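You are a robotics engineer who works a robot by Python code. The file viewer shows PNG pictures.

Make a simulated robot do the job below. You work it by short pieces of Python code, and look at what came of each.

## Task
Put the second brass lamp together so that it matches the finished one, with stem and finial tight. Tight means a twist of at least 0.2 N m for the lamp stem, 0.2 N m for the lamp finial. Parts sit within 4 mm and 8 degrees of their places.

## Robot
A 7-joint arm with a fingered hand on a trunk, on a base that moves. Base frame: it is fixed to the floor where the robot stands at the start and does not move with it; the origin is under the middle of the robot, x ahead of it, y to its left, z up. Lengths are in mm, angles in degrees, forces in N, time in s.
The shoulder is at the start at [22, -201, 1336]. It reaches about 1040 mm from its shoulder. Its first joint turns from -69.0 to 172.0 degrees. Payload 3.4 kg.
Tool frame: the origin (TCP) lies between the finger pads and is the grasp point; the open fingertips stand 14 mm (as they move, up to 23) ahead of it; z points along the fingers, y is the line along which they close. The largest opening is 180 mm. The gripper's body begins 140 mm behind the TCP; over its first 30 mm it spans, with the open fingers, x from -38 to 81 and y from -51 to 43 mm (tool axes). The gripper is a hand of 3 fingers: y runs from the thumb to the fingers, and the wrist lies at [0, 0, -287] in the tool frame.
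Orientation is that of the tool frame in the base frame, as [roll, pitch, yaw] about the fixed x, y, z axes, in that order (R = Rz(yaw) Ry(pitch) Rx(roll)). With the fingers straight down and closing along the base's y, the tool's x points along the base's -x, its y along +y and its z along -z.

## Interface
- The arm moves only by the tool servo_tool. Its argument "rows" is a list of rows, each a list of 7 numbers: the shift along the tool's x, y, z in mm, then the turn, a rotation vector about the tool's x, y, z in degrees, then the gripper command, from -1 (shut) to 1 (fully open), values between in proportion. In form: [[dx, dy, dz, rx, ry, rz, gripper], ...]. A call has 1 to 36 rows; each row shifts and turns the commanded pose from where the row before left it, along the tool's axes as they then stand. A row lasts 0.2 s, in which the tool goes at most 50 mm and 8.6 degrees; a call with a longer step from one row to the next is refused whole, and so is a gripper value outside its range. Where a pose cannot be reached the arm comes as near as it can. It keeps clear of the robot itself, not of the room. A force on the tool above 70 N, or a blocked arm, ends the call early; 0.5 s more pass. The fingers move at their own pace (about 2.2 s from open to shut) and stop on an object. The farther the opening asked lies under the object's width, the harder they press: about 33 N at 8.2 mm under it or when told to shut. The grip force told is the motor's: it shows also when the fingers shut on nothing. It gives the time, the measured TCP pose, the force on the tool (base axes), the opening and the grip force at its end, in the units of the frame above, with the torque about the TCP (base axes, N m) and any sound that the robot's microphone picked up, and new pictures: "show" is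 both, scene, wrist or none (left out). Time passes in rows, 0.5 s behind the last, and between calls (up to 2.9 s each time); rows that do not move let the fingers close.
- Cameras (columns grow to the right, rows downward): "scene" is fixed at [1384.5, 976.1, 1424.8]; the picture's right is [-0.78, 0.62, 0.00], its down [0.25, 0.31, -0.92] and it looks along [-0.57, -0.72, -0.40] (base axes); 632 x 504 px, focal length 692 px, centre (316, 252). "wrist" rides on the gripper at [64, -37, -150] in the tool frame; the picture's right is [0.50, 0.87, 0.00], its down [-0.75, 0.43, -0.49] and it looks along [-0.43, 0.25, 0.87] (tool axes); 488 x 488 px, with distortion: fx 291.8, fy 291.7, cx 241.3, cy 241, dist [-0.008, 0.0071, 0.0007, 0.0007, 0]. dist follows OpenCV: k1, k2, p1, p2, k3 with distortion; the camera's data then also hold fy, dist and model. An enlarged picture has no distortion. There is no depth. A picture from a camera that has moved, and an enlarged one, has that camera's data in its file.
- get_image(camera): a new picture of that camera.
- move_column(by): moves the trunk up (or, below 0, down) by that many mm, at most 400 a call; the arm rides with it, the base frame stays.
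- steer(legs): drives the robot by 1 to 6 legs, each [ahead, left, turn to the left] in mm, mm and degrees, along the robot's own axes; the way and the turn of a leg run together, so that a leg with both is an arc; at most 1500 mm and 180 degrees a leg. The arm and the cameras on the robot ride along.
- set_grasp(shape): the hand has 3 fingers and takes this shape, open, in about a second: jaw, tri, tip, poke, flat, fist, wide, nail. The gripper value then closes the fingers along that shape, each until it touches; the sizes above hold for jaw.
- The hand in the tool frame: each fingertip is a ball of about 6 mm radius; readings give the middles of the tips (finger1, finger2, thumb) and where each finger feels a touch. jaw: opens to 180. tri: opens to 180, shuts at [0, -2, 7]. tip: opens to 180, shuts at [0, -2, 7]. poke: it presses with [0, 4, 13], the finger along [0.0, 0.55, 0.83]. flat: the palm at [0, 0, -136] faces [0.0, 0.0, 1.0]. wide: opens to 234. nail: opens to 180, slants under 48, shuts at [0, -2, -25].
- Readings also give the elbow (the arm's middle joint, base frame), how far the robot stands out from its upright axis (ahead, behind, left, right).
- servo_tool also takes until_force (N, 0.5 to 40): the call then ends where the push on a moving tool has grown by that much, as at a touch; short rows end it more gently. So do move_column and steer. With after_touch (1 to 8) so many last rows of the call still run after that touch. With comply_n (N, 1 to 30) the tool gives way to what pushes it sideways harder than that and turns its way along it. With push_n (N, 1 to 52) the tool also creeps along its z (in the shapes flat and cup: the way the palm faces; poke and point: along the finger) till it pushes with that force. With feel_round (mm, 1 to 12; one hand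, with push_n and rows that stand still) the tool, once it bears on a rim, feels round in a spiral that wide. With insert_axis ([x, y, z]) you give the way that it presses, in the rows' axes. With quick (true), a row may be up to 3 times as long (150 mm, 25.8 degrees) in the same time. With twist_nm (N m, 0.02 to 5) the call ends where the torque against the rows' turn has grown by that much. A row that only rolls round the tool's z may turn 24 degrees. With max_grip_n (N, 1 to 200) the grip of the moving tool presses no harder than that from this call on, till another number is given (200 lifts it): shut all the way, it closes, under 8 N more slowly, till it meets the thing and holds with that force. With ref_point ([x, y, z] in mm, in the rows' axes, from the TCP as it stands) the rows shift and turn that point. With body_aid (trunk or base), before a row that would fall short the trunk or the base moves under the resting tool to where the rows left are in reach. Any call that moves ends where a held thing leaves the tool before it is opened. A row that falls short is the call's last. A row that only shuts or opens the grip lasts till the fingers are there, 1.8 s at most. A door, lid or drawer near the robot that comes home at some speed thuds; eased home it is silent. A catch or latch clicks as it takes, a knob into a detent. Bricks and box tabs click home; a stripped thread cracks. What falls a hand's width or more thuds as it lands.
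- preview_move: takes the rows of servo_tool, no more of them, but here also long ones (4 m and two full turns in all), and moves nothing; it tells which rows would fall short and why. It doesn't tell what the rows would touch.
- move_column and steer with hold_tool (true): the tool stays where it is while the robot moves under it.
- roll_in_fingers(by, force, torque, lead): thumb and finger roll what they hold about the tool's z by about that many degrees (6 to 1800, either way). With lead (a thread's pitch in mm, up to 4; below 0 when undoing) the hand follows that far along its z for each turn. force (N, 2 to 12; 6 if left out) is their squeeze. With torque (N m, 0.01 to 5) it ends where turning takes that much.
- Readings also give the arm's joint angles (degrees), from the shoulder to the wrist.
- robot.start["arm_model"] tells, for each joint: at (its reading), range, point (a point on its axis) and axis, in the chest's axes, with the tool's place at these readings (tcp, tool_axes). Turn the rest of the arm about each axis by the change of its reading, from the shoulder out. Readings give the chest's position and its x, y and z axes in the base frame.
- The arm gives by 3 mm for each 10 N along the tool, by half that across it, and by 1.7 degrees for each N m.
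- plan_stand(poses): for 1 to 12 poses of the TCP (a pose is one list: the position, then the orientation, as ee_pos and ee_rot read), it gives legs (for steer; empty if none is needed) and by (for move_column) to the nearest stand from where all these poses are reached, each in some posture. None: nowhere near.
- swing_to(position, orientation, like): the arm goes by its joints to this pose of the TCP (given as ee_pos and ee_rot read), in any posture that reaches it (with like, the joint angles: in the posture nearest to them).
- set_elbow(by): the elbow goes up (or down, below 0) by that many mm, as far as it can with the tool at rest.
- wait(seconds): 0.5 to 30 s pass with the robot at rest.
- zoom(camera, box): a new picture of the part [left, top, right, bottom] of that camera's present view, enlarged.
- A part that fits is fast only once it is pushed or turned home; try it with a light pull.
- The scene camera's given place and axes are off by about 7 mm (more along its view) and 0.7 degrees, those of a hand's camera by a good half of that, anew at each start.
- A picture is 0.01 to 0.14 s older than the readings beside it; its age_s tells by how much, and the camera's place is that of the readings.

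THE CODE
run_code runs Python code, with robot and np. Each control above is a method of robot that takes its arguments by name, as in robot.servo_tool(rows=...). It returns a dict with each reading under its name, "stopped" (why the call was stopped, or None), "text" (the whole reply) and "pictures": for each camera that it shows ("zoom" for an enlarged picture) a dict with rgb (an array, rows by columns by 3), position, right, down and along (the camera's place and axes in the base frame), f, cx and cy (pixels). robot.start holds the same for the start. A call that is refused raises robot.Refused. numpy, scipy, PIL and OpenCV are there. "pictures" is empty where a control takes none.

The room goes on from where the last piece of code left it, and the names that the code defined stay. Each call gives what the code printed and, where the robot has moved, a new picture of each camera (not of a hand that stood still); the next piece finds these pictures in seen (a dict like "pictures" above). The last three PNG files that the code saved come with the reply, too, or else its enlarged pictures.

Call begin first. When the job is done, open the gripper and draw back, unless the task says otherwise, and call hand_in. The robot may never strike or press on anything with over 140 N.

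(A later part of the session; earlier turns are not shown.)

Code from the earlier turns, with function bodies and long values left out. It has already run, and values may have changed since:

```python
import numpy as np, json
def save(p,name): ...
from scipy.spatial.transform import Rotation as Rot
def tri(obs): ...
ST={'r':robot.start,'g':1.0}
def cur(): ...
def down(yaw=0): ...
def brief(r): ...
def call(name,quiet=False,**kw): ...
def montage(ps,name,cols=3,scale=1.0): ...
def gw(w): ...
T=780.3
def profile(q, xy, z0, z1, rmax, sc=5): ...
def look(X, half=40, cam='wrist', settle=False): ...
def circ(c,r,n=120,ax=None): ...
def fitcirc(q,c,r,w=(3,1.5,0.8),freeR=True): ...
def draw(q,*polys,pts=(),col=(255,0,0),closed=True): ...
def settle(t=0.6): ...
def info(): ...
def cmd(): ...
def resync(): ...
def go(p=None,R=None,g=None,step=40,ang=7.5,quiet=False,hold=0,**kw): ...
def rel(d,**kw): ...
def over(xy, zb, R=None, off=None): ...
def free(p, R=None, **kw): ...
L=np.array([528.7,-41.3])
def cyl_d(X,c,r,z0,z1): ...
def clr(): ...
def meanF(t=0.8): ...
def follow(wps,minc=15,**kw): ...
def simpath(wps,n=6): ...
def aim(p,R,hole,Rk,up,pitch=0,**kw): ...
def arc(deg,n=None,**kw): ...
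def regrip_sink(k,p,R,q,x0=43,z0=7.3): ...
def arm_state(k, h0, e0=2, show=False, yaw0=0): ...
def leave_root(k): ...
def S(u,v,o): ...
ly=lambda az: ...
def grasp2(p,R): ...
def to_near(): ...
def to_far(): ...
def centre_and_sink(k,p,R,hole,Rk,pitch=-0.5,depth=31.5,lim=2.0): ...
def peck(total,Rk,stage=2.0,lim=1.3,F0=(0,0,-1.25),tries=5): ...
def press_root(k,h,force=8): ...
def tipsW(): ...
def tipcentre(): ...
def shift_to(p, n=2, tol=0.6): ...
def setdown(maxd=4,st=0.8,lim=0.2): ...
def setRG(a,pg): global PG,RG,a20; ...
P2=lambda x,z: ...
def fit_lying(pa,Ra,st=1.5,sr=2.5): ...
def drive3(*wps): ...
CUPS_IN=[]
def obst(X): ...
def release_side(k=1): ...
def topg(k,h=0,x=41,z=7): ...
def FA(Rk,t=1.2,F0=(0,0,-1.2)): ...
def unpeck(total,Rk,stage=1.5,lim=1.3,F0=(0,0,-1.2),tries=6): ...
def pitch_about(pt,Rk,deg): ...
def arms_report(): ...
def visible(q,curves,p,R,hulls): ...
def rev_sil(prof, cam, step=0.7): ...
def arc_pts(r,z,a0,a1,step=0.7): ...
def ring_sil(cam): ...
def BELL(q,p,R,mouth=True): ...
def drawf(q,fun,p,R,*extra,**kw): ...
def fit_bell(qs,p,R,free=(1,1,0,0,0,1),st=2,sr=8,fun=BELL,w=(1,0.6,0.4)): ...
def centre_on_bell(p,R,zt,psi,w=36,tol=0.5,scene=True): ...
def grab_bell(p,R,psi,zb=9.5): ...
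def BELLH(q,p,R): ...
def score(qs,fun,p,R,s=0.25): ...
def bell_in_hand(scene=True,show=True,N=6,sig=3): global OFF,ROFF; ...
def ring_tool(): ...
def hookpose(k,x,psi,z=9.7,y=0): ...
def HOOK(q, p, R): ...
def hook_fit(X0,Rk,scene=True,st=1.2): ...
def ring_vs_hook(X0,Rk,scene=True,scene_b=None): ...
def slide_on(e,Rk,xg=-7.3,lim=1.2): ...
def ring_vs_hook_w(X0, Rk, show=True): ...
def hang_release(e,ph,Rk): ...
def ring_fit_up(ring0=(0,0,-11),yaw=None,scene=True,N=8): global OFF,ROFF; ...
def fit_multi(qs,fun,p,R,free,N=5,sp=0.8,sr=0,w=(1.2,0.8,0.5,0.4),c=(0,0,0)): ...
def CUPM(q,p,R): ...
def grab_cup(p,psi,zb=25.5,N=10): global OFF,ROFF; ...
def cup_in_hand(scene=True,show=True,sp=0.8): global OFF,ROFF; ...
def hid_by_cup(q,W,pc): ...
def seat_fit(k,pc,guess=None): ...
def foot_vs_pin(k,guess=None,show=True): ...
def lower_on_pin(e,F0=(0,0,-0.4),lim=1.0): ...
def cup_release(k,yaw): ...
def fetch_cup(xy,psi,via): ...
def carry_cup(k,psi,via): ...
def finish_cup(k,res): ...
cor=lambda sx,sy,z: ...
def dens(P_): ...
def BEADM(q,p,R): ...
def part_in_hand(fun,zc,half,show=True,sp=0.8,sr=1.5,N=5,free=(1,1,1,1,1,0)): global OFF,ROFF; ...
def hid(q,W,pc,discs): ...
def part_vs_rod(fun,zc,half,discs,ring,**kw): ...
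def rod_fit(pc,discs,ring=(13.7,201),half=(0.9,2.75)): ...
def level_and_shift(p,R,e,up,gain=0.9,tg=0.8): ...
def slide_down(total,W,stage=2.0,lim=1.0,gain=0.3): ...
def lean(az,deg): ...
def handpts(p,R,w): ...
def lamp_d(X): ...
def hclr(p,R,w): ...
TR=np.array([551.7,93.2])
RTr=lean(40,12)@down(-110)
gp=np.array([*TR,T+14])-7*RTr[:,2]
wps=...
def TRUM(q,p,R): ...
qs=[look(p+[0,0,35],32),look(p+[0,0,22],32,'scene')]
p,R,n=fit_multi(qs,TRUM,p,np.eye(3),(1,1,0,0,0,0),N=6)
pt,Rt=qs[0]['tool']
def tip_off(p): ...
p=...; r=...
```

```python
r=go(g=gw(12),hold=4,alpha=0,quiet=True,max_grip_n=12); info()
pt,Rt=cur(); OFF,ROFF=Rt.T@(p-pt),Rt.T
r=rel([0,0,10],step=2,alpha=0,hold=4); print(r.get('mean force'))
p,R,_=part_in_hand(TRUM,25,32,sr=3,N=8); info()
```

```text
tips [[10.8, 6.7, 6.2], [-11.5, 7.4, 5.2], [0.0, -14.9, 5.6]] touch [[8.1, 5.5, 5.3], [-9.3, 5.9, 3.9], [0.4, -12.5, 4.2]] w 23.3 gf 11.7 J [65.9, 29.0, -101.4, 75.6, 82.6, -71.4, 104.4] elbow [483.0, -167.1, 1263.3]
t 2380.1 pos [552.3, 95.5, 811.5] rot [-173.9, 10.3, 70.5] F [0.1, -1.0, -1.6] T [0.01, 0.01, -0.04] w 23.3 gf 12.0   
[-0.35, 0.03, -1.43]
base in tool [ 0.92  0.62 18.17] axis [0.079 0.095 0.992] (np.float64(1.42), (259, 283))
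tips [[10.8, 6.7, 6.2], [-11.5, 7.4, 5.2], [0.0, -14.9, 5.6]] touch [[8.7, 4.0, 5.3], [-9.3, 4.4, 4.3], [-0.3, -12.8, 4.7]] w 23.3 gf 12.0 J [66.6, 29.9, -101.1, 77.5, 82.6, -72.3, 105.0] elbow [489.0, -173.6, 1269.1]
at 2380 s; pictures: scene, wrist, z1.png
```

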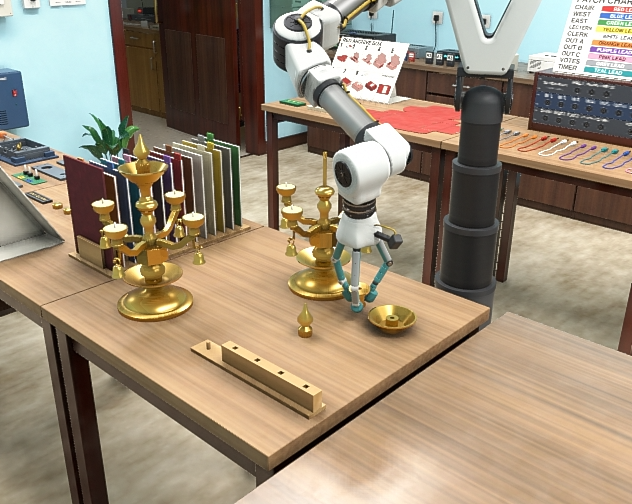

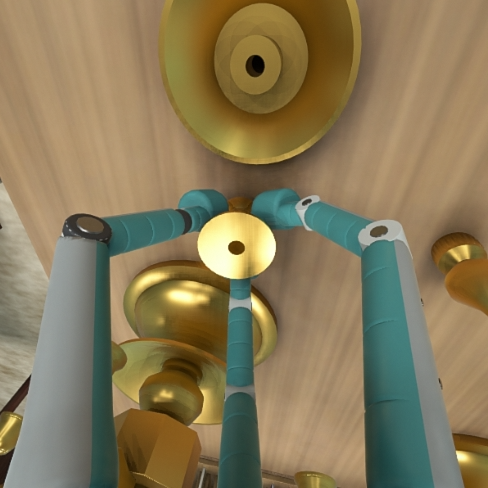

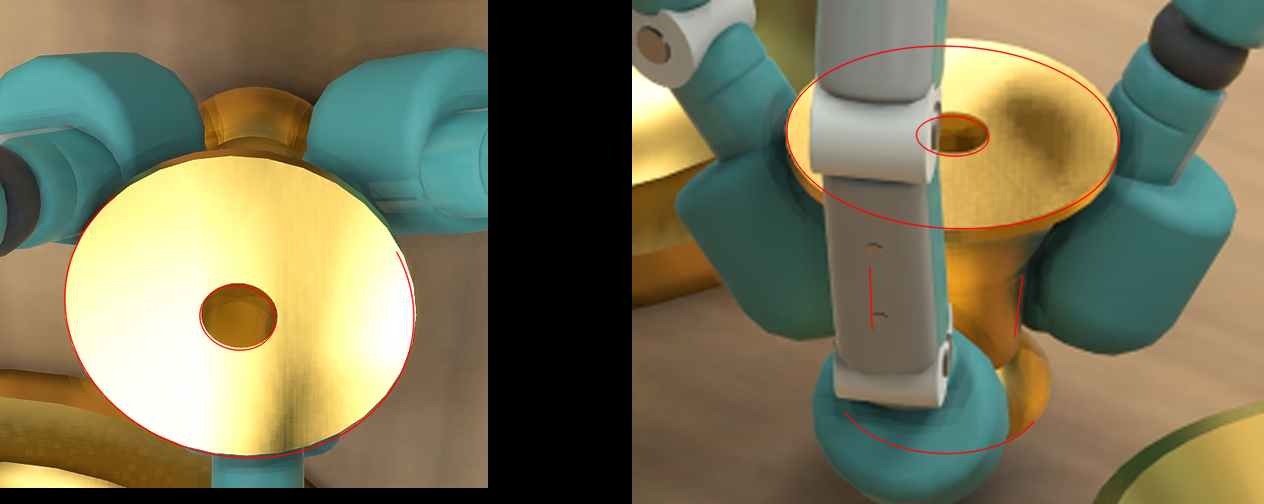

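```python
r=go(gp+[0,0,45],step=4,until_force=3.5,quiet=True)
if not r['stopped']: r=go(*wps[3],step=5,until_force=4,quiet=True)
if not r['stopped']: r=go(*wps[2],step=8,quiet=True)
if not r['stopped']:
    r=go(*wps[1],step=10,quiet=True)
    ok=follow([([600,130,1130],down(-38))])
    p,R,_=part_in_hand(TRUM,25,32,sr=2.5,N=8); info()
```

```text
sim end [ 90.  42. -90. 100.  90. -90.  41.] ik err 0.0 worst (203, 'lamp')
t 2393.8 pos [601.3, 128.8, 1129.7] rot [179.8, -0.1, 141.9] F [0.3, 0.4, -1.4] T [0.0, 0.02, -0.02] w 23.6 gf 11.8   
[89.7, 41.4, -89.2, 100.3, 89.5, -90.6, 41.9] (234, 'lamp')
base in tool [ 0.97 -1.81 17.95] axis [ 0.017 -0.064  0.998] (np.float64(1.89), (395, 395))
tips [[12.2, 5.1, 5.8], [-12.0, 6.1, 5.7], [0.6, -16.0, 6.0]] touch [[8.4, 3.2, 3.3], [-8.7, 3.0, 4.0], [0.2, -12.7, 4.5]] w 23.6 gf 11.8 J [89.7, 41.4, -89.2, 100.3, 89.5, -90.6, 41.9] elbow [518.4, -233.6, 1416.2]
at 2394 s; pictures: scene, wrist, z1.png
```

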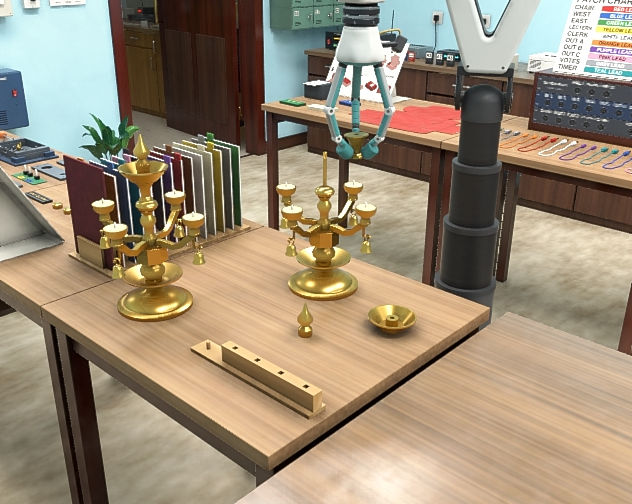

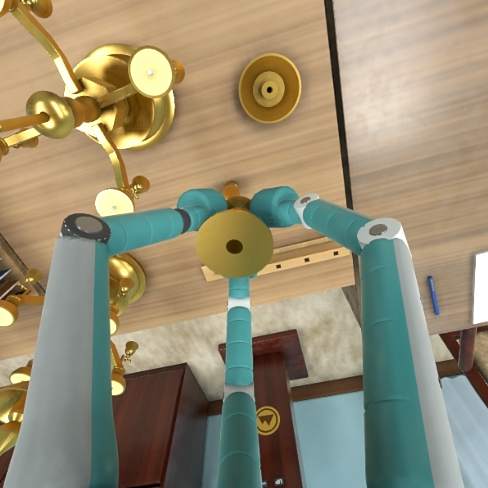

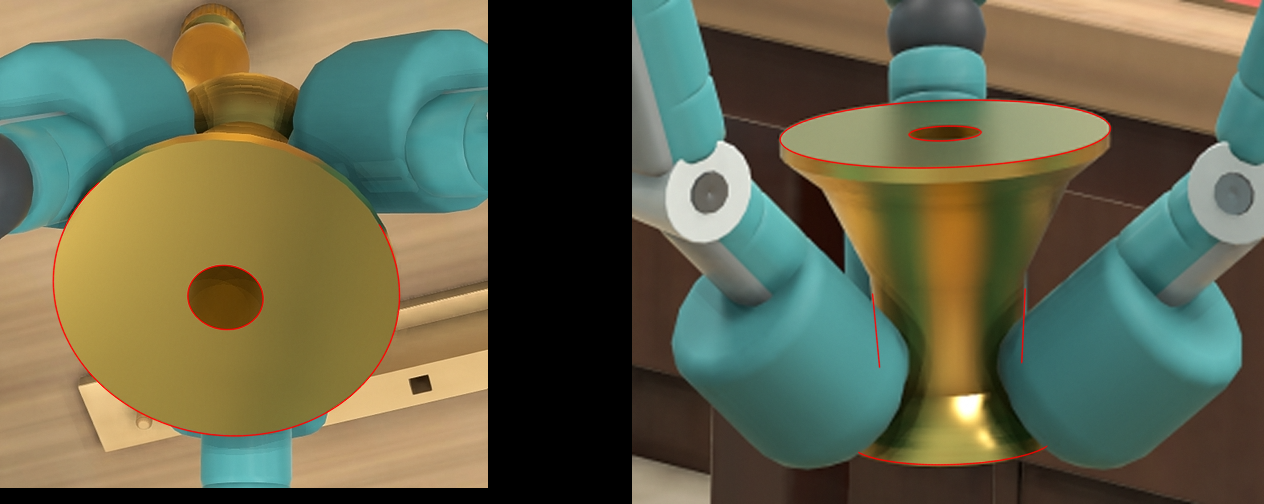

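```python
def upright_R(p,R):
    D=Rot.from_rotvec(np.cross(R[:,2],[0,0,1.])).as_matrix(); return D@cmd()[1]
def part_vs_rod(fun,zc,half,discs,ring,arcs=(0.9,2.75),**kw):
    p,R,a=part_in_hand(fun,zc,half,show=False,**kw); pr,n,b=rod_fit(p,discs,ring,arcs); e=p-(pr+[0,0,293]); print('rod',(pr[:2]-L).round(2),n,'base-rodtop',e.round(2))
    montage(a+b,'z1.png',cols=2,scale=0.8); return e,p,R
TDISC=((40,22),(37,22),(30,15),(20,11),(3,14),(0,14))
Ru=upright_R(p,R)
ok=follow([(over([560,40],T+293+45,Ru),Ru),(over(L,T+293+40,Ru),Ru)])
r=free(over(L,T+293+8),step=4,until_force=4)
e,p,R=part_vs_rod(TRUM,25,32,TDISC,(21,211.1),arcs=(0.02,2.75))
if np.linalg.norm(e[:2])<4:
    level_and_shift(p,R,e,3); e,p,R=part_vs_rod(TRUM,25,32,TDISC,(21,211.1),arcs=(0.02,2.75))
```

```text
sim end [ 90.  66. -90. 129.  90. -93.  46.] ik err 0.0 worst (176, 'lamp')
t 2397.6 pos [530.1, -41.2, 1132.5] rot [-177.5, 3.0, 142.2] F [0.0, -0.1, -1.9] T [-0.04, 0.03, -0.01] w 23.6 gf 11.6   
[86.6, 64.9, -86.7, 129.6, 88.6, -95.1, 47.5] (178, 'lamp')
t 2400.3 pos [530.7, -40.5, 1098.6] rot [-177.5, 2.9, 142.2] F [-0.2, 0.3, -1.0] T [-0.02, 0.01, 0.02] w 23.6 gf 11.8   
base in tool [ 0.88 -1.95 17.48] axis [0.005 0.013 1.   ] (np.float64(1.87), (391, 391))
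rod [-0.4  -0.55] (np.float64(1.59), (510, 614)) base-rodtop [ 0.58 -0.25  8.13]
base in tool [ 1.24 -1.86 16.94] axis [0.013 0.006 1.   ] (np.float64(1.83), (412, 412))
rod [-0.42 -0.09] (np.float64(1.51), (553, 585)) base-rodtop [0.42 1.08 2.87]
at 2402 s; pictures: scene, wrist, z1.png
```

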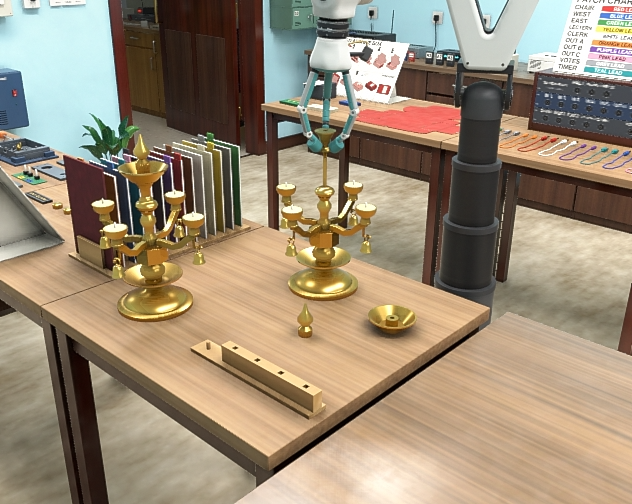

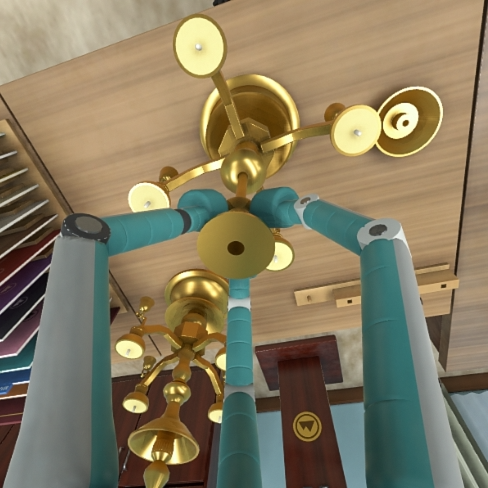

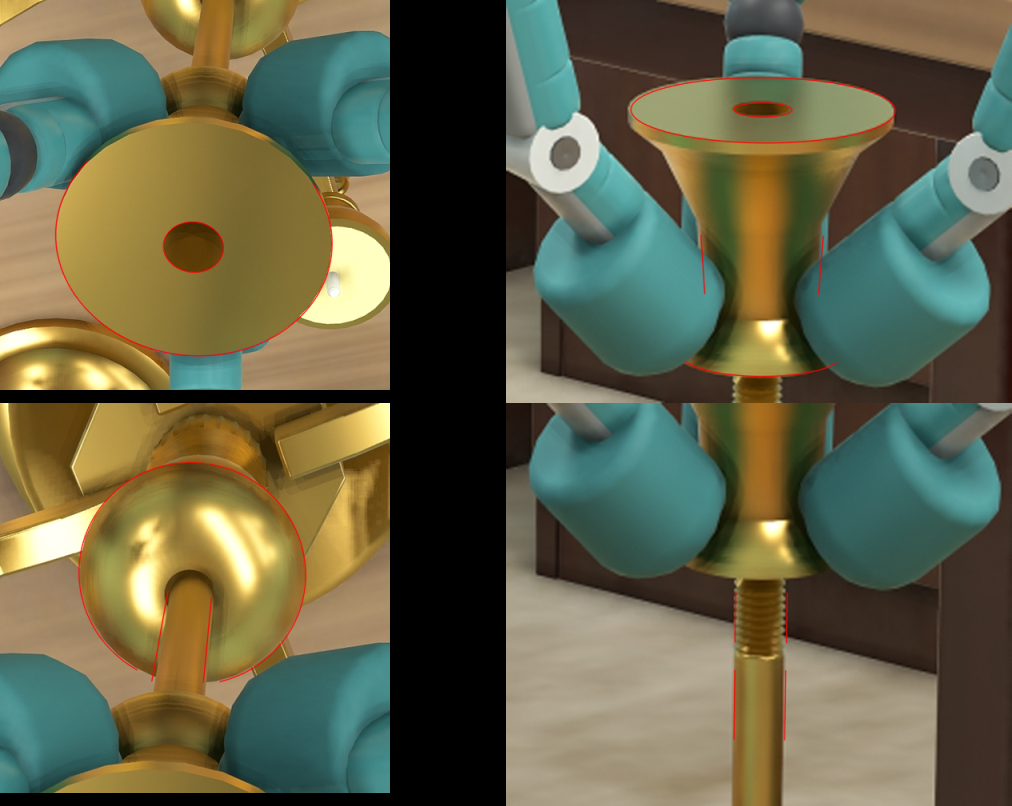

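```python
level_and_shift(p,R,np.array([0.2,1.2,e[2]]),2.5,tg=0.6)
e,p,R=part_vs_rod(TRUM,25,32,TDISC,(21,211.1),arcs=(0.02,2.75)); e=e+[-0.3,0.2,0]
if np.linalg.norm(e[:2])<1.1:
    rel([-e[0]*0.8,-e[1]*0.8,0],alpha=0,quiet=True,hold=1)
    d=slide_down(e[2]+24,1.4,stage=2,lim=1.5,gain=0.35); p,R,_=part_in_hand(TRUM,25,32,show=False); save(look([*L,T+285],35,'scene'),'z2.png'); print(p[2]-T)
```

```text
base in tool [ 1.16 -1.93 17.06] axis [0.004 0.01  1.   ] (np.float64(1.88), (402, 405))
rod [ 0.09 -0.01] (np.float64(1.51), (471, 540)) base-rodtop [ 0.87 -0.25  2.9 ]
2 [-0.2 -0.2 -0.2]; 4 [ 0.4  0.2 -0.1]; 6 [ 0.   0.6 -0.2]; 8 [ 0.4 -0.1 -0.2]; 10 [ 0.7  0.2 -0.1]; 12 [ 1.1 -0.2  0.4]; 14 [ 0.4 -0.   0.3]; 16 [-0.2  0.1 -0.2]; 18 [ 0.   0.4 -0.3]; 20 [-0.1 -0.  -0. ]; 22 [ 0.3 -0.1 -0.2]; 24 [0.7 0.  0.1]; 26 [-0.3 -0.2 -0.5]; 26.9 [ 0.4 -0.3 -0.1]; 
base in tool [-0.12 -1.55 17.25] axis [-0.028  0.028  0.999] (np.float64(1.93), (395, 395))
269.8061556480359
at 2426 s; pictures: scene, wrist, z1.png, z2.png
```

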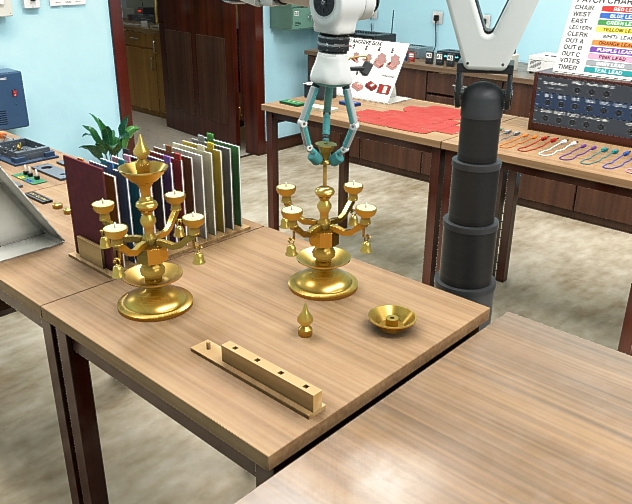

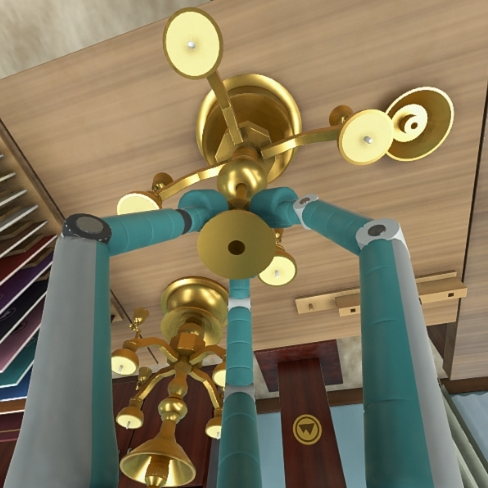

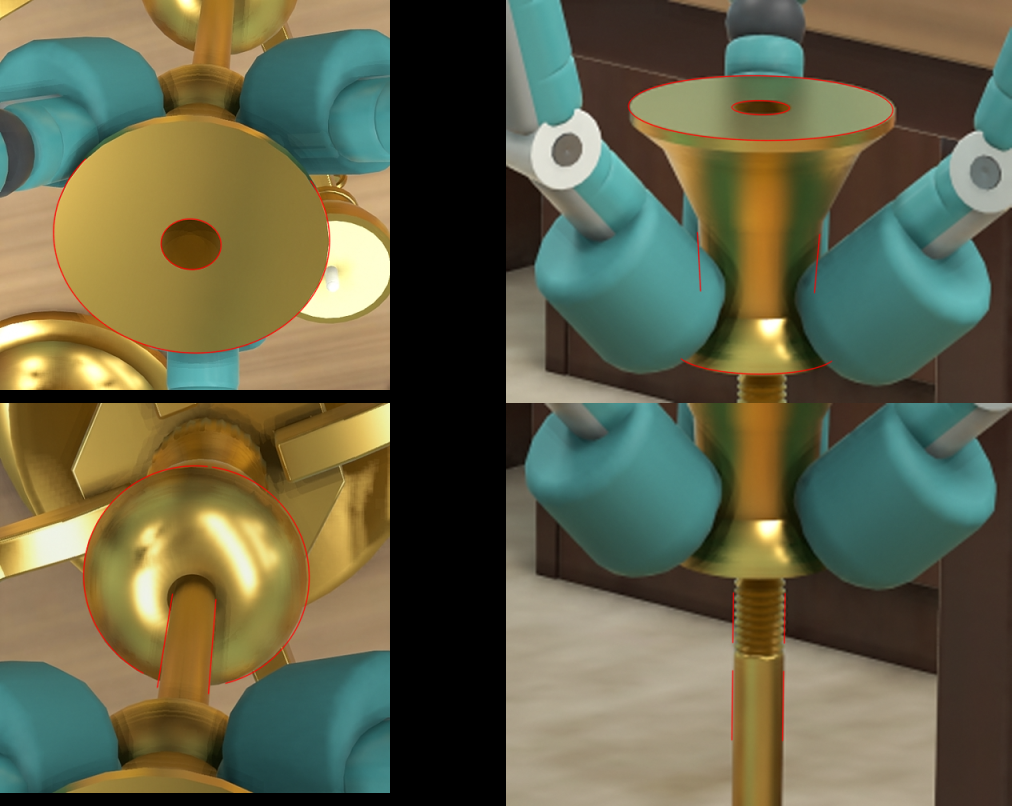

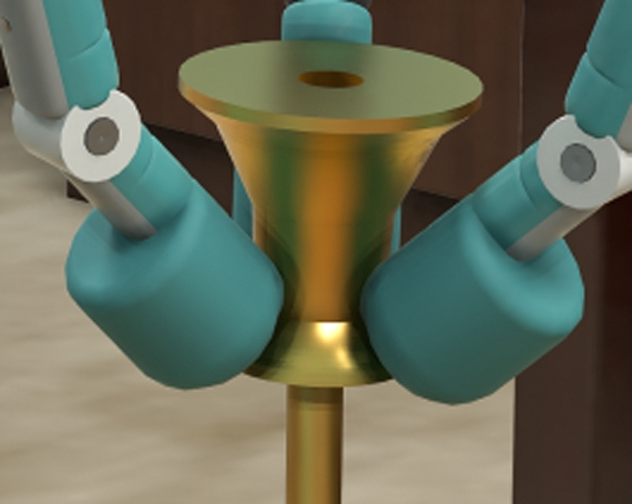

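```python
D=Rot.from_rotvec(np.cross(R[:,2],[0,0,1.])*0.6).as_matrix(); pc,Rc=cmd(); c_=p+[0,0,12]
go(c_+D@(pc-c_),D@Rc,ang=0.7,alpha=0,quiet=True,hold=2); print(meanF())
d=slide_down(44,1.4,stage=2.75,lim=1.8,gain=0.35)
if d>43:
    d2=slide_down(9,1.4,stage=1,lim=2.0)
    p,R,_=part_in_hand(TRUM,25,32,show=False); print(p[2]-T)
a=look([*L,T+235],35,'scene'); montage([a,profile(a,L,T+200,T+270,30,sc=7)],'z1.png',cols=2)
```

```text
[ 0.   -0.1  -1.34]
2.8 [-0.5 -0.3  0.1]; 5.5 [0.4 0.3 0.1]; 8.2 [0.5 0.8 0.2]; 11.0 [1.3 0.4 0.7]; 13.8 [0.1 0.1 0.1]; 16.5 [-0.4  0.2 -0. ]; 19.2 [-0.6  0.9  0.4]; 22.0 [ 0.  -0.   0.2]; 24.8 [-0.4  0.6 -0.1]; 27.5 [-0.4  0.3  0.1]; 30.2 [0.1 1.1 0. ]; 33.0 [-0.8  0.8  0.3]; 35.8 [-0.  -0.2  0.2]; 38.5 [-0.1  0.   0.1]; 41.2 [ 0.2 -0.4 -0.2]; 44.0 [0.2 0.2 0.2]; 
1 [ 0.  -0.2  0.1]; 2 [ 0.7 -0.6  0.3]; 3 [-0.1 -0.6  0.1]; 4 [-0.2  1.4  0.4]; 5 [-0.2 -0.4 -0.1]; 6 [-0.2 -0.1  1.2]; 7 [-0.2  0.6  2. ]; STOP

base in tool [-0.23 -1.8  16.08] axis [-0.006  0.02   1.   ] (np.float64(1.57), (373, 373))
221.1797265296026
at 2463 s; pictures: scene, wrist, z1.png
```

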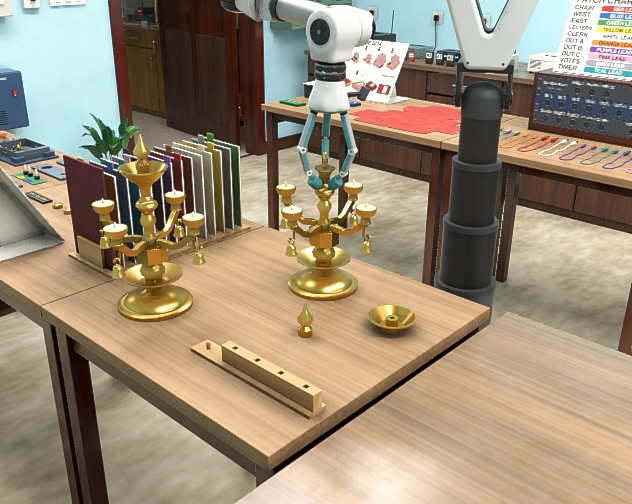

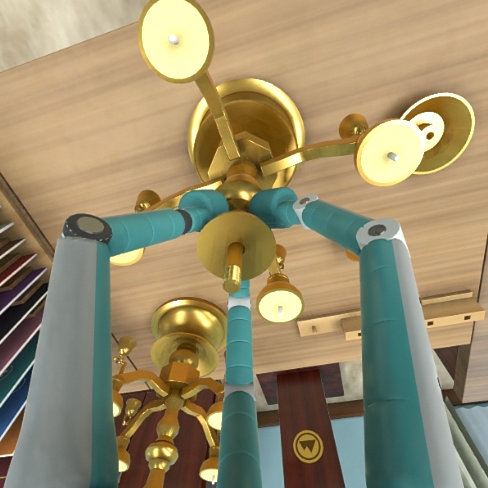

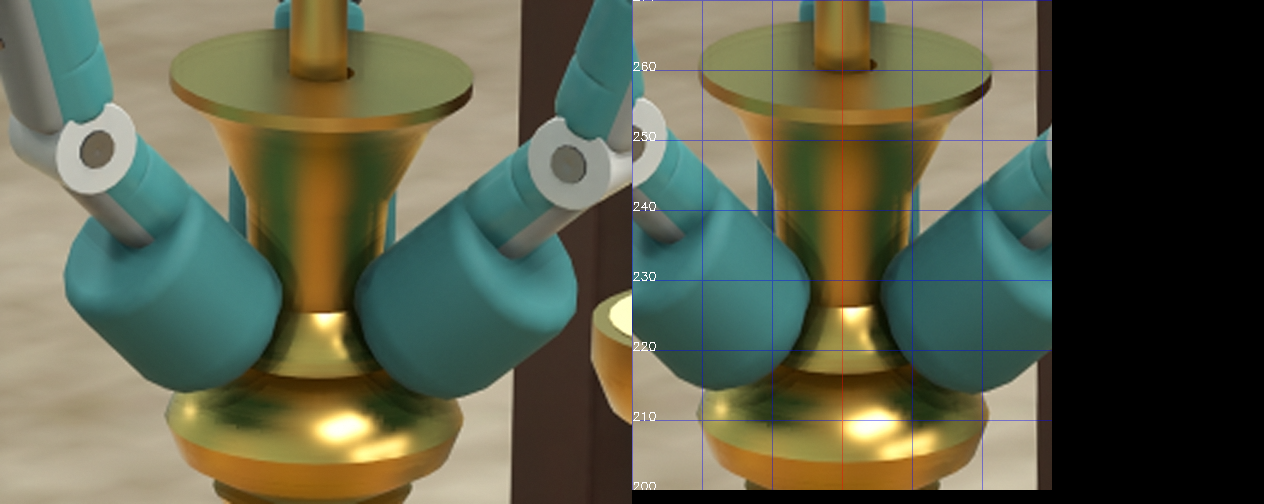

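```python
r=rel([0,0,0.5],alpha=0,quiet=True)
for w in (26,34,62): r=go(g=gw(w),hold=3,alpha=0,quiet=True); print(w,r.get('touch'),r['mean force'])
r=rel([0,0,95],step=4,until_force=3,alpha=0)
SD=np.array([542.9,178.9])
if not r['stopped']:
    _obst1=obst if '_obst1' not in globals() else _obst1
    STACK=[(22,T+200,T+262)]
    def obst(X):
        d=_obst1(X)
        for i,(r_,z0,z1) in enumerate(STACK): d['stack%d'%i]=cyl_d(X,L,r_,z0,z1)
        return d
    wps=[([545,100,1120],down(-38)),([*SD,1050],down(-38)),([*SD,T+80],down(-38))]
    w=simpath(wps+[([*SD,T+20],down(-38))])
    if w[0]>15:
        go(g=gw(50),quiet=True,max_grip_n=200); ok=follow(wps)
        qa=look([*SD,T+15],52); qb=look([*SD,T+15],48,'scene')
        montage([draw(x,circ([*SD,T+20],12),circ([*SD,T+22],46),circ([*SD,T+20],4.55),circ([*SD,T+5],20)) for x in (qa,qb)],'z1.png',cols=2,scale=1.3)
```

```text
26 None [0.15, 0.38, 0.33]
34 None [-0.23, -0.1, 0.01]
62 None [0.19, -0.1, -0.04]
t 2472.7 pos [529.2, -41.0, 1112.9] rot [-178.8, 2.0, 142.2] F [-0.1, -0.7, 0.8] T [0.04, 0.01, -0.02] w 62.4 gf 0.0   
sim end [ 61.  24. -98.  75.  67. -65.  41.] ik err 0.0 worst (52, 'lamp')
sim end [ 65.  28. -96.  84.  69. -71.  44.] ik err 0.0 worst (63, 'cup1')
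t 2480.4 pos [544.5, 179.6, 860.8] rot [179.8, 0.0, 142.1] F [-0.5, -0.8, 0.0] T [-0.02, 0.01, -0.01] w 50.0 gf 0.0   
[65.1, 28.9, -94.0, 87.1, 67.9, -73.4, 45.1] (66, 'cup1')
at 2480 s; pictures: scene, wrist, z1.png
```

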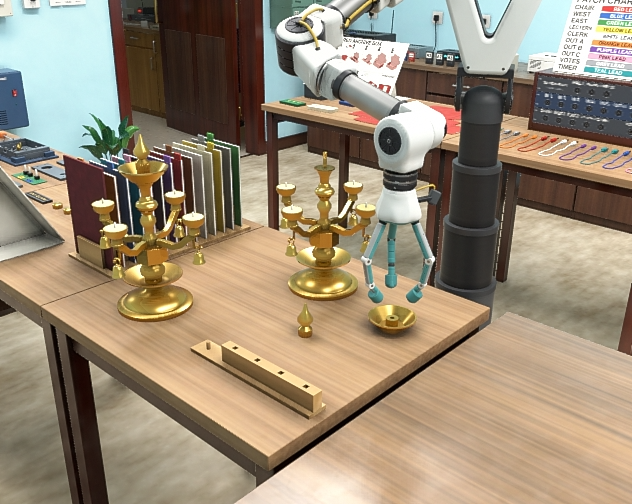

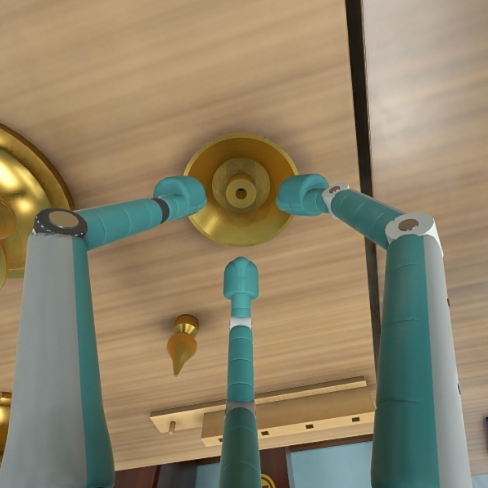

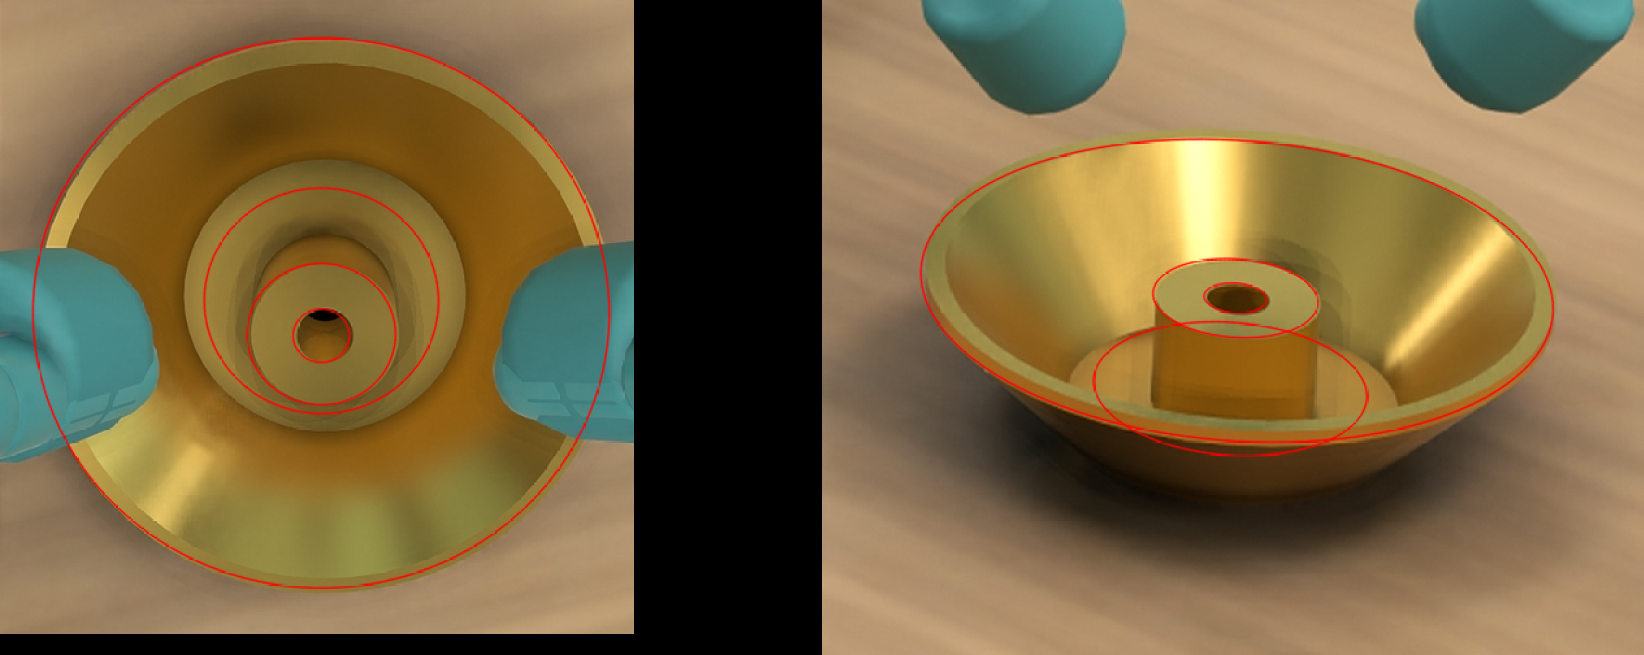

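```python
X,e=tri([(qa,324/1.3,335/1.3),(qb,(1237-822)/1.3,299/1.3)]); print(X-[0,0,T],e)
for r_,zs in ((43,(22.5,23.5,24.5)),(24,(2,3,4))):
    for z in zs: print(r_,z,fitcirc(qa,[*X[:2],T+z],r_,w=(1.2,0.8,0.5)),fitcirc(qb,[*X[:2],T+z],r_,w=(1.2,0.8,0.5)))
```

```text
[542.94335349 179.43702826  19.94522244] [0.01, 0.01]
43 22.5 (array([543.53, 179.44, 802.8 ]), np.float64(43.11), 88) (array([542.03, 178.73, 802.8 ]), np.float64(44.52), 59)
43 23.5 (array([543.16, 179.48, 803.8 ]), np.float64(42.92), 88) (array([542.16, 178.78, 803.8 ]), np.float64(42.97), 116)
43 24.5 (array([542.8 , 179.53, 804.8 ]), np.float64(42.72), 88) (array([543.51, 180.05, 804.8 ]), np.float64(42.9), 116)
24 2 (array([543.38, 179.46, 782.3 ]), np.float64(24.31), 120) (array([542.8 , 179.81, 782.3 ]), np.float64(25.4), 38)
24 3 (array([543.04, 179.5 , 783.3 ]), np.float64(24.21), 120) (array([542.88, 179.47, 783.3 ]), np.float64(24.27), 40)
24 4 (array([542.7 , 179.55, 784.3 ]), np.float64(24.1), 120) (array([544.21, 180.71, 784.3 ]), np.float64(24.24), 40)
at 2480 s; pictures: none, as the robot has not moved
```

```python
def DISHM(q,p,R):
    cam=R.T@(np.array(q['position'])-p); a=np.arctan2(cam[1],cam[0]); el=np.arctan2(cam[2]-20,np.hypot(*cam[:2]))
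    if el>0.8: return [arc_pts(4.55,20,a-np.pi,a+np.pi,0.35),arc_pts(42.85,24,a-np.pi,a+np.pi,1.5),arc_pts(24.2,3,a-0.5,a+0.5,0.6)]
    return [arc_pts(4.55,20,a-np.pi,a+np.pi,0.5),arc_pts(42.85,24,a-np.pi,a+np.pi,1.5),arc_pts(45.8,24,a-np.pi,a+np.pi,2.5)]
p=np.array([542.95,179.45,T])
def dish_off(p):
    q=look(p+[0,0,18],50); p,R,n=fit_multi([q],DISHM,p,np.eye(3),(1,1,0,0,0,0),N=4); e=q['tool'][0]-p; print(e.round(2),n); return p,e
go(g=gw(31),hold=1,quiet=True); settle(); p,e=dish_off(p)
rel([-0.85*e[0],-0.85*e[1],0],alpha=0,quiet=True); r=rel([0,0,38-e[2]],step=4,until_force=3.5,alpha=0,quiet=True,hold=2); settle(); p,e=dish_off(p)
rel([-0.85*e[0],-0.85*e[1],0],alpha=0,quiet=True,hold=1); r=rel([0,0,21-e[2]],step=1.5,until_force=3,alpha=0,hold=2); settle(); p,e=dish_off(p); print(clr(),meanF())
rel([-0.7*e[0],-0.7*e[1],0.5*(20.5-e[2])],alpha=0,quiet=True,hold=1)
for w in (27,14): r=go(g=gw(w),hold=3,alpha=0,quiet=True,max_grip_n=14); print(w,r['width'],r['grasp_force'],r['fingertips'],r.get('touch'),r['mean force'])
pt,Rt=cur(); OFF,ROFF=Rt.T@(p-pt),Rt.T
r=rel([0,0,15],step=2,alpha=0,hold=4); print(r.get('mean force'))
p,R,_=part_in_hand(DISHM,18,50,sr=1,N=5); info()
```

```text
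[ 0.32 -0.25 80.53] (np.float64(0.75), (245, 245))
[3.200e-01 1.000e-02 3.811e+01] (np.float64(0.73), (248, 248))
t 2489.5 pos [542.0, 179.2, 801.8] rot [179.8, 0.0, 142.1] F [0.6, 0.2, -0.5] T [0.01, -0.02, -0.01] w 31.1 gf 0.1   
[ 0.   -0.13 20.93] (np.float64(0.78), (238, 238))
(46, 'lamp') [ 0.1   0.02 -0.06]
27 25.7 0.1 [[17.4, 10.3, 8.0], [-17.8, 9.6, 8.2], [0.0, -19.9, 7.8]] None [-0.01, 0.21, -0.16]
14 18.9 13.7 [[12.6, 8.3, 6.6], [-12.5, 7.0, 7.0], [0.1, -13.8, 7.1]] [[10.2, 7.1, 7.2], [-9.0, 6.3, 7.0], [1.2, -11.6, 6.7]] [0.0, -0.16, -0.1]
t 2497.4 pos [543.2, 179.5, 815.6] rot [179.8, 0.0, 142.1] F [0.4, 0.7, -3.0] T [0.0, 0.02, -0.02] w 19.3 gf 13.7   
[-0.04, -0.08, -2.81]
base in tool [ 1.23  0.64 19.49] axis [0.002 0.019 1.   ] (np.float64(1.56), (471, 471))
tips [[14.4, 7.4, 7.4], [-11.0, 7.0, 7.2], [0.1, -13.8, 7.1]] touch [[10.8, 7.1, 7.6], [-9.0, 6.5, 7.0], [1.0, -11.7, 6.6]] w 19.3 gf 13.7 J [62.0, 26.3, -95.3, 81.0, 66.3, -69.5, 43.3] elbow [472.7, -157.2, 1242.0]
at 2497 s; pictures: scene, wrist, z1.png
```

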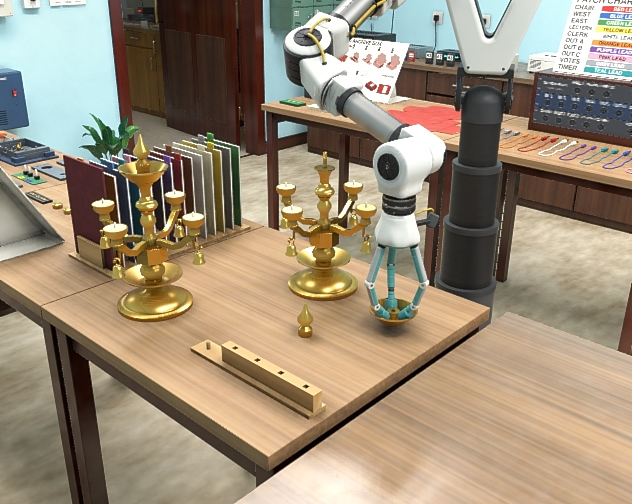

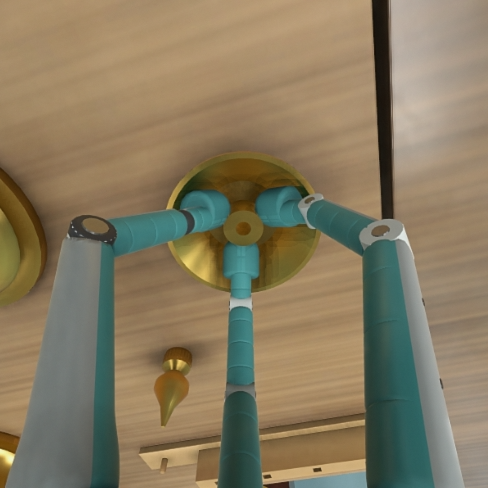

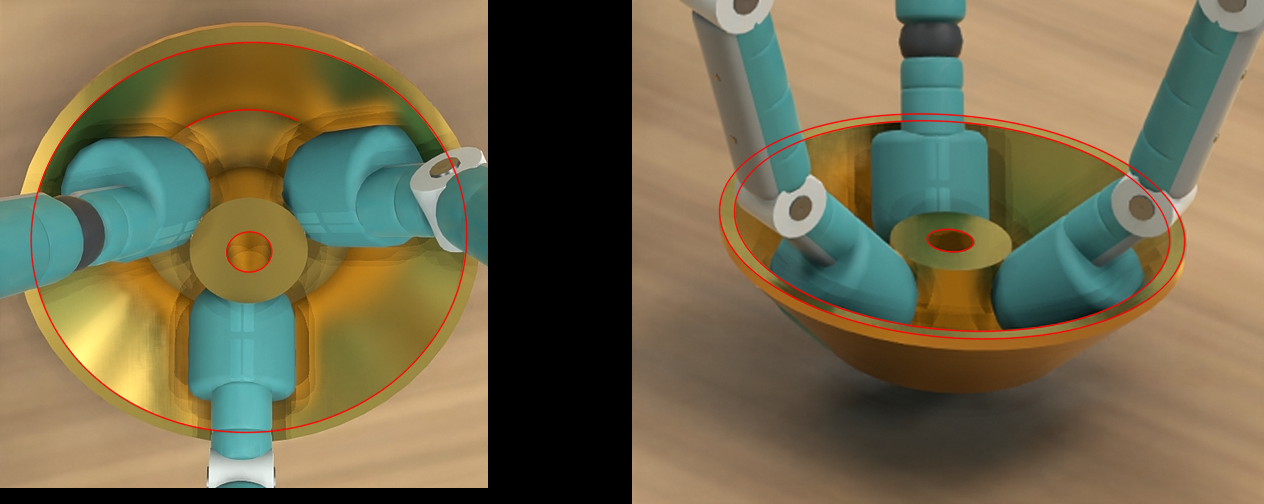

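```python
import inspect
print(cur(), cmd(), ST['g']); info()
p0,R0=cmd()
wps=[(np.array([p0[0],p0[1],1140.]),R0),(over(L,T+293+30),R0),(over(L,T+260),R0)]
simpath(wps[:1]);simpath(wps[:2]);simpath(wps)
```

```text
(array([543.2, 179.5, 815.6]), array([[-0.78908408,  0.61428146,  0.00214426],
       [ 0.6142852 ,  0.78907928,  0.00275442],
       [ 0.        ,  0.00349065, -0.99999391]])) (array([542.35688011, 179.19946738, 815.44600357]), array([[-7.88010754e-01,  6.15661475e-01, -2.17478998e-16],
       [ 6.15661475e-01,  7.88010754e-01, -2.03993288e-16],
       [-4.55688893e-17,  2.96414087e-16, -1.00000000e+00]])) -0.8444444444444444
tips [[14.4, 7.4, 7.4], [-11.0, 7.0, 7.2], [0.1, -13.8, 7.1]] touch [[10.8, 7.1, 7.6], [-9.0, 6.5, 7.0], [1.0, -11.7, 6.6]] w 19.3 gf 13.7 J [62.0, 26.3, -95.3, 81.0, 66.3, -69.5, 43.3] elbow [472.7, -157.2, 1242.0]
sim end [ 86.  35. -82. 102.  88. -96.  50.] ik err 0.0 worst (67, 'cup1')
sim end [ 82.  69. -81. 130.  88. -93.  44.] ik err 0.0 worst (67, 'cup1')
sim end [ 76.  69. -85. 129.  80. -86.  44.] ik err 0.0 worst (67, 'cup1')
at 2497 s; pictures: none, as the robot has not moved
```

```python
r=go(wps[0][0],R0,step=18,quiet=True); brief(r)
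print(meanF())
pt,Rt=cur(); print('dish base z', (pt+Rt@OFF)[2]-T)
p,R,_=part_in_hand(DISHM,18,50)
```

```text
t 2501.7 pos [543.4, 178.6, 1141.2] rot [179.8, -0.1, 142.1] F [-0.1, -0.3, -2.7] T [0.0, 0.0, -0.01] w 19.2 gf 14.0   
[ 0.09  0.19 -2.61]
dish base z 341.6099080138572
base in tool [ 1.53  0.8  19.42] axis [-0.006 -0.007  1.   ] (np.float64(1.25), (436, 440))
at 2502 s; pictures: scene, wrist, z1.png
```

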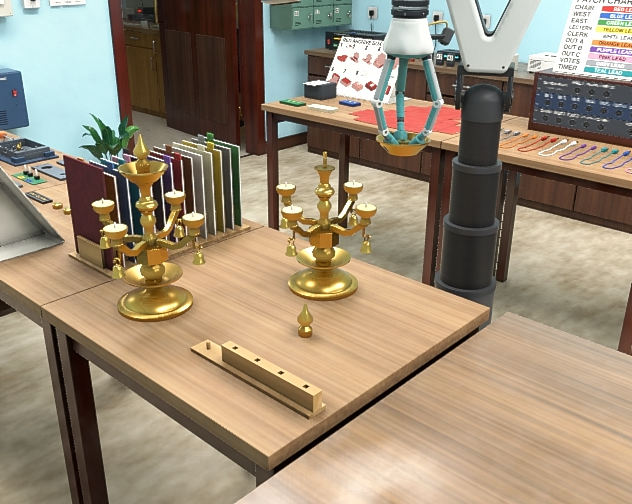

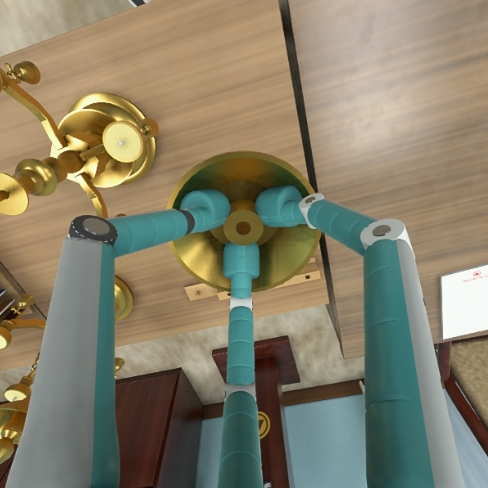

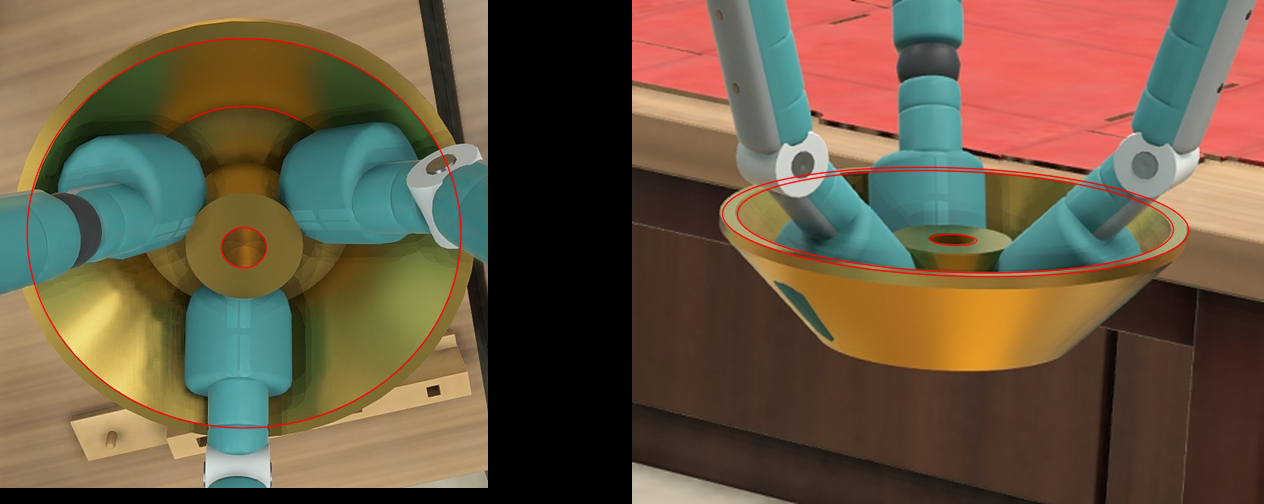

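```python
Ru=upright_R(p,R)
r=go(over(L,T+293+35,Ru),Ru,step=18,quiet=True); brief(r)
r=go(over(L,T+293+10,Ru),Ru,step=5,quiet=True,until_force=3); brief(r); settle()
discs=((24,47),(12,36),(0,26))
p,R,ims=part_in_hand(DISHM,18,50,show=False)
print(p[:2]-L,p[2]-T)
qa=look([*L,T+290],55,'scene'); qb=look([*L,T+270],50)
montage(ims,'z1.png',cols=2); save(profile(qa,L,T+240,T+340,55,7),'z2.png')
```

```text
t 2505.6 pos [528.9, -44.1, 1127.8] rot [-179.4, -0.3, 141.8] F [-1.5, -0.5, -2.9] T [0.02, 0.02, 0.0] w 19.3 gf 14.3   
t 2508.1 pos [528.9, -42.6, 1102.8] rot [-179.4, -0.2, 141.8] F [-0.8, 0.8, -2.8] T [-0.02, 0.0, 0.0] w 18.6 gf 13.4   
base in tool [ 1.75  1.45 19.9 ] axis [-0.    -0.019  1.   ] (np.float64(1.29), (411, 411))
[-0.01354475  1.08802733] 302.1379752739258
Traceback (most recent call last):
  File "code245", line 8, in <module>
    montage(ims,'z1.png',cols=2); save(profile(qa,L,T+240,T+340,55,7),'z2.png')
                                  ~~~~^^^^^^^^^^^^^^^^^^^^^^^^^^^^^^^^^^^^^^^^^
  File "code1", line 7, in save
    Image.fromarray(np.asarray(p['rgb']).astype('uint8')).save(name)
                               ~^^^^^^^
IndexError: only integers, slices (`:`), ellipsis (`...`), numpy.newaxis (`None`) and integer or boolean arrays are valid indices
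at 2509 s; pictures: scene, wrist, z1.png
```

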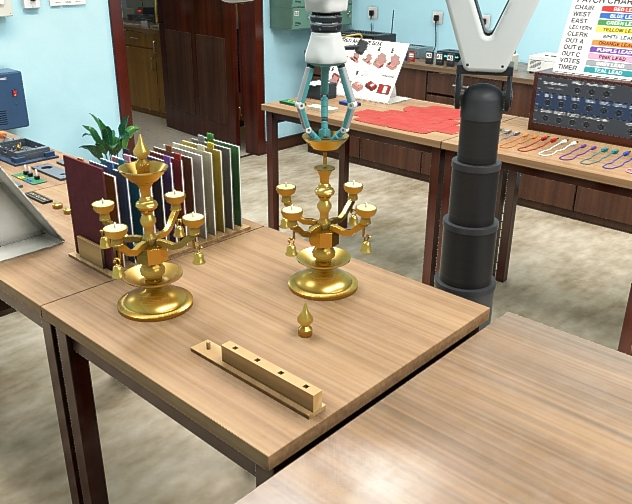

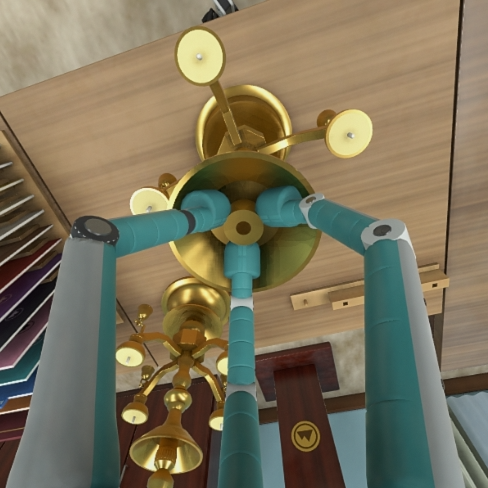

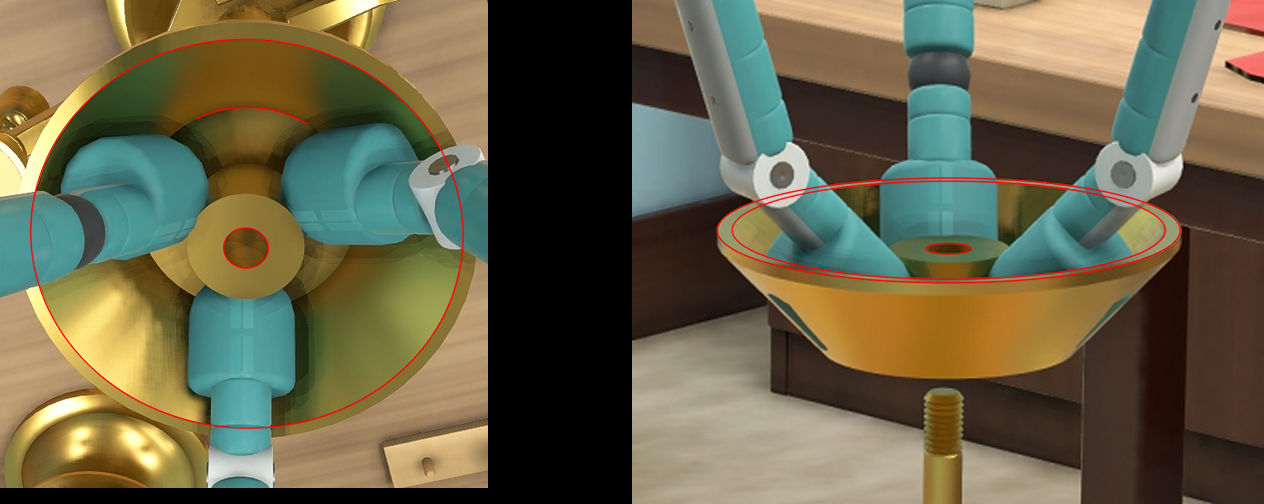

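```python
def RODS(q,p,R):
    cam=R.T@(np.array(q['position'])-p)
    return rev_sil([(3.95,265),(3.95,279)],cam,0.3)+rev_sil([(4,281),(4,291)],cam,0.3)
def rod_scene():
    q=look([*L,T+280],22,'scene')
    pr,Rr,n=fit_multi([q],RODS,np.array([*L,T]),np.eye(3),(1,1,0,0,0,0),N=5,sp=0.8,w=(0.8,))
    return pr,n,drawf(q,RODS,pr,Rr)
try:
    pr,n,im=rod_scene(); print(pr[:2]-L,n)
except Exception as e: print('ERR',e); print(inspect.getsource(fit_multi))
print(CUPS_IN)
for k in range(2):
    settle(0.5); p,R,ims=part_in_hand(DISHM,18,50,show=False); print(p[:2]-L,p[2]-T)
```

```text
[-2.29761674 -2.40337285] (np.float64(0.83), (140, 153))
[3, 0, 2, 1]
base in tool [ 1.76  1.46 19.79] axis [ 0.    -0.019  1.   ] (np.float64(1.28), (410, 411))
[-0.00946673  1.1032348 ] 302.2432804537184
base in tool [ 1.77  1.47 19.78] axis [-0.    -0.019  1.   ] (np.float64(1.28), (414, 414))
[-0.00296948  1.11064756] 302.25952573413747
at 2510 s; pictures: scene, wrist, 2709_zoom.png, 2711_zoom.png, 2712_zoom.png
```

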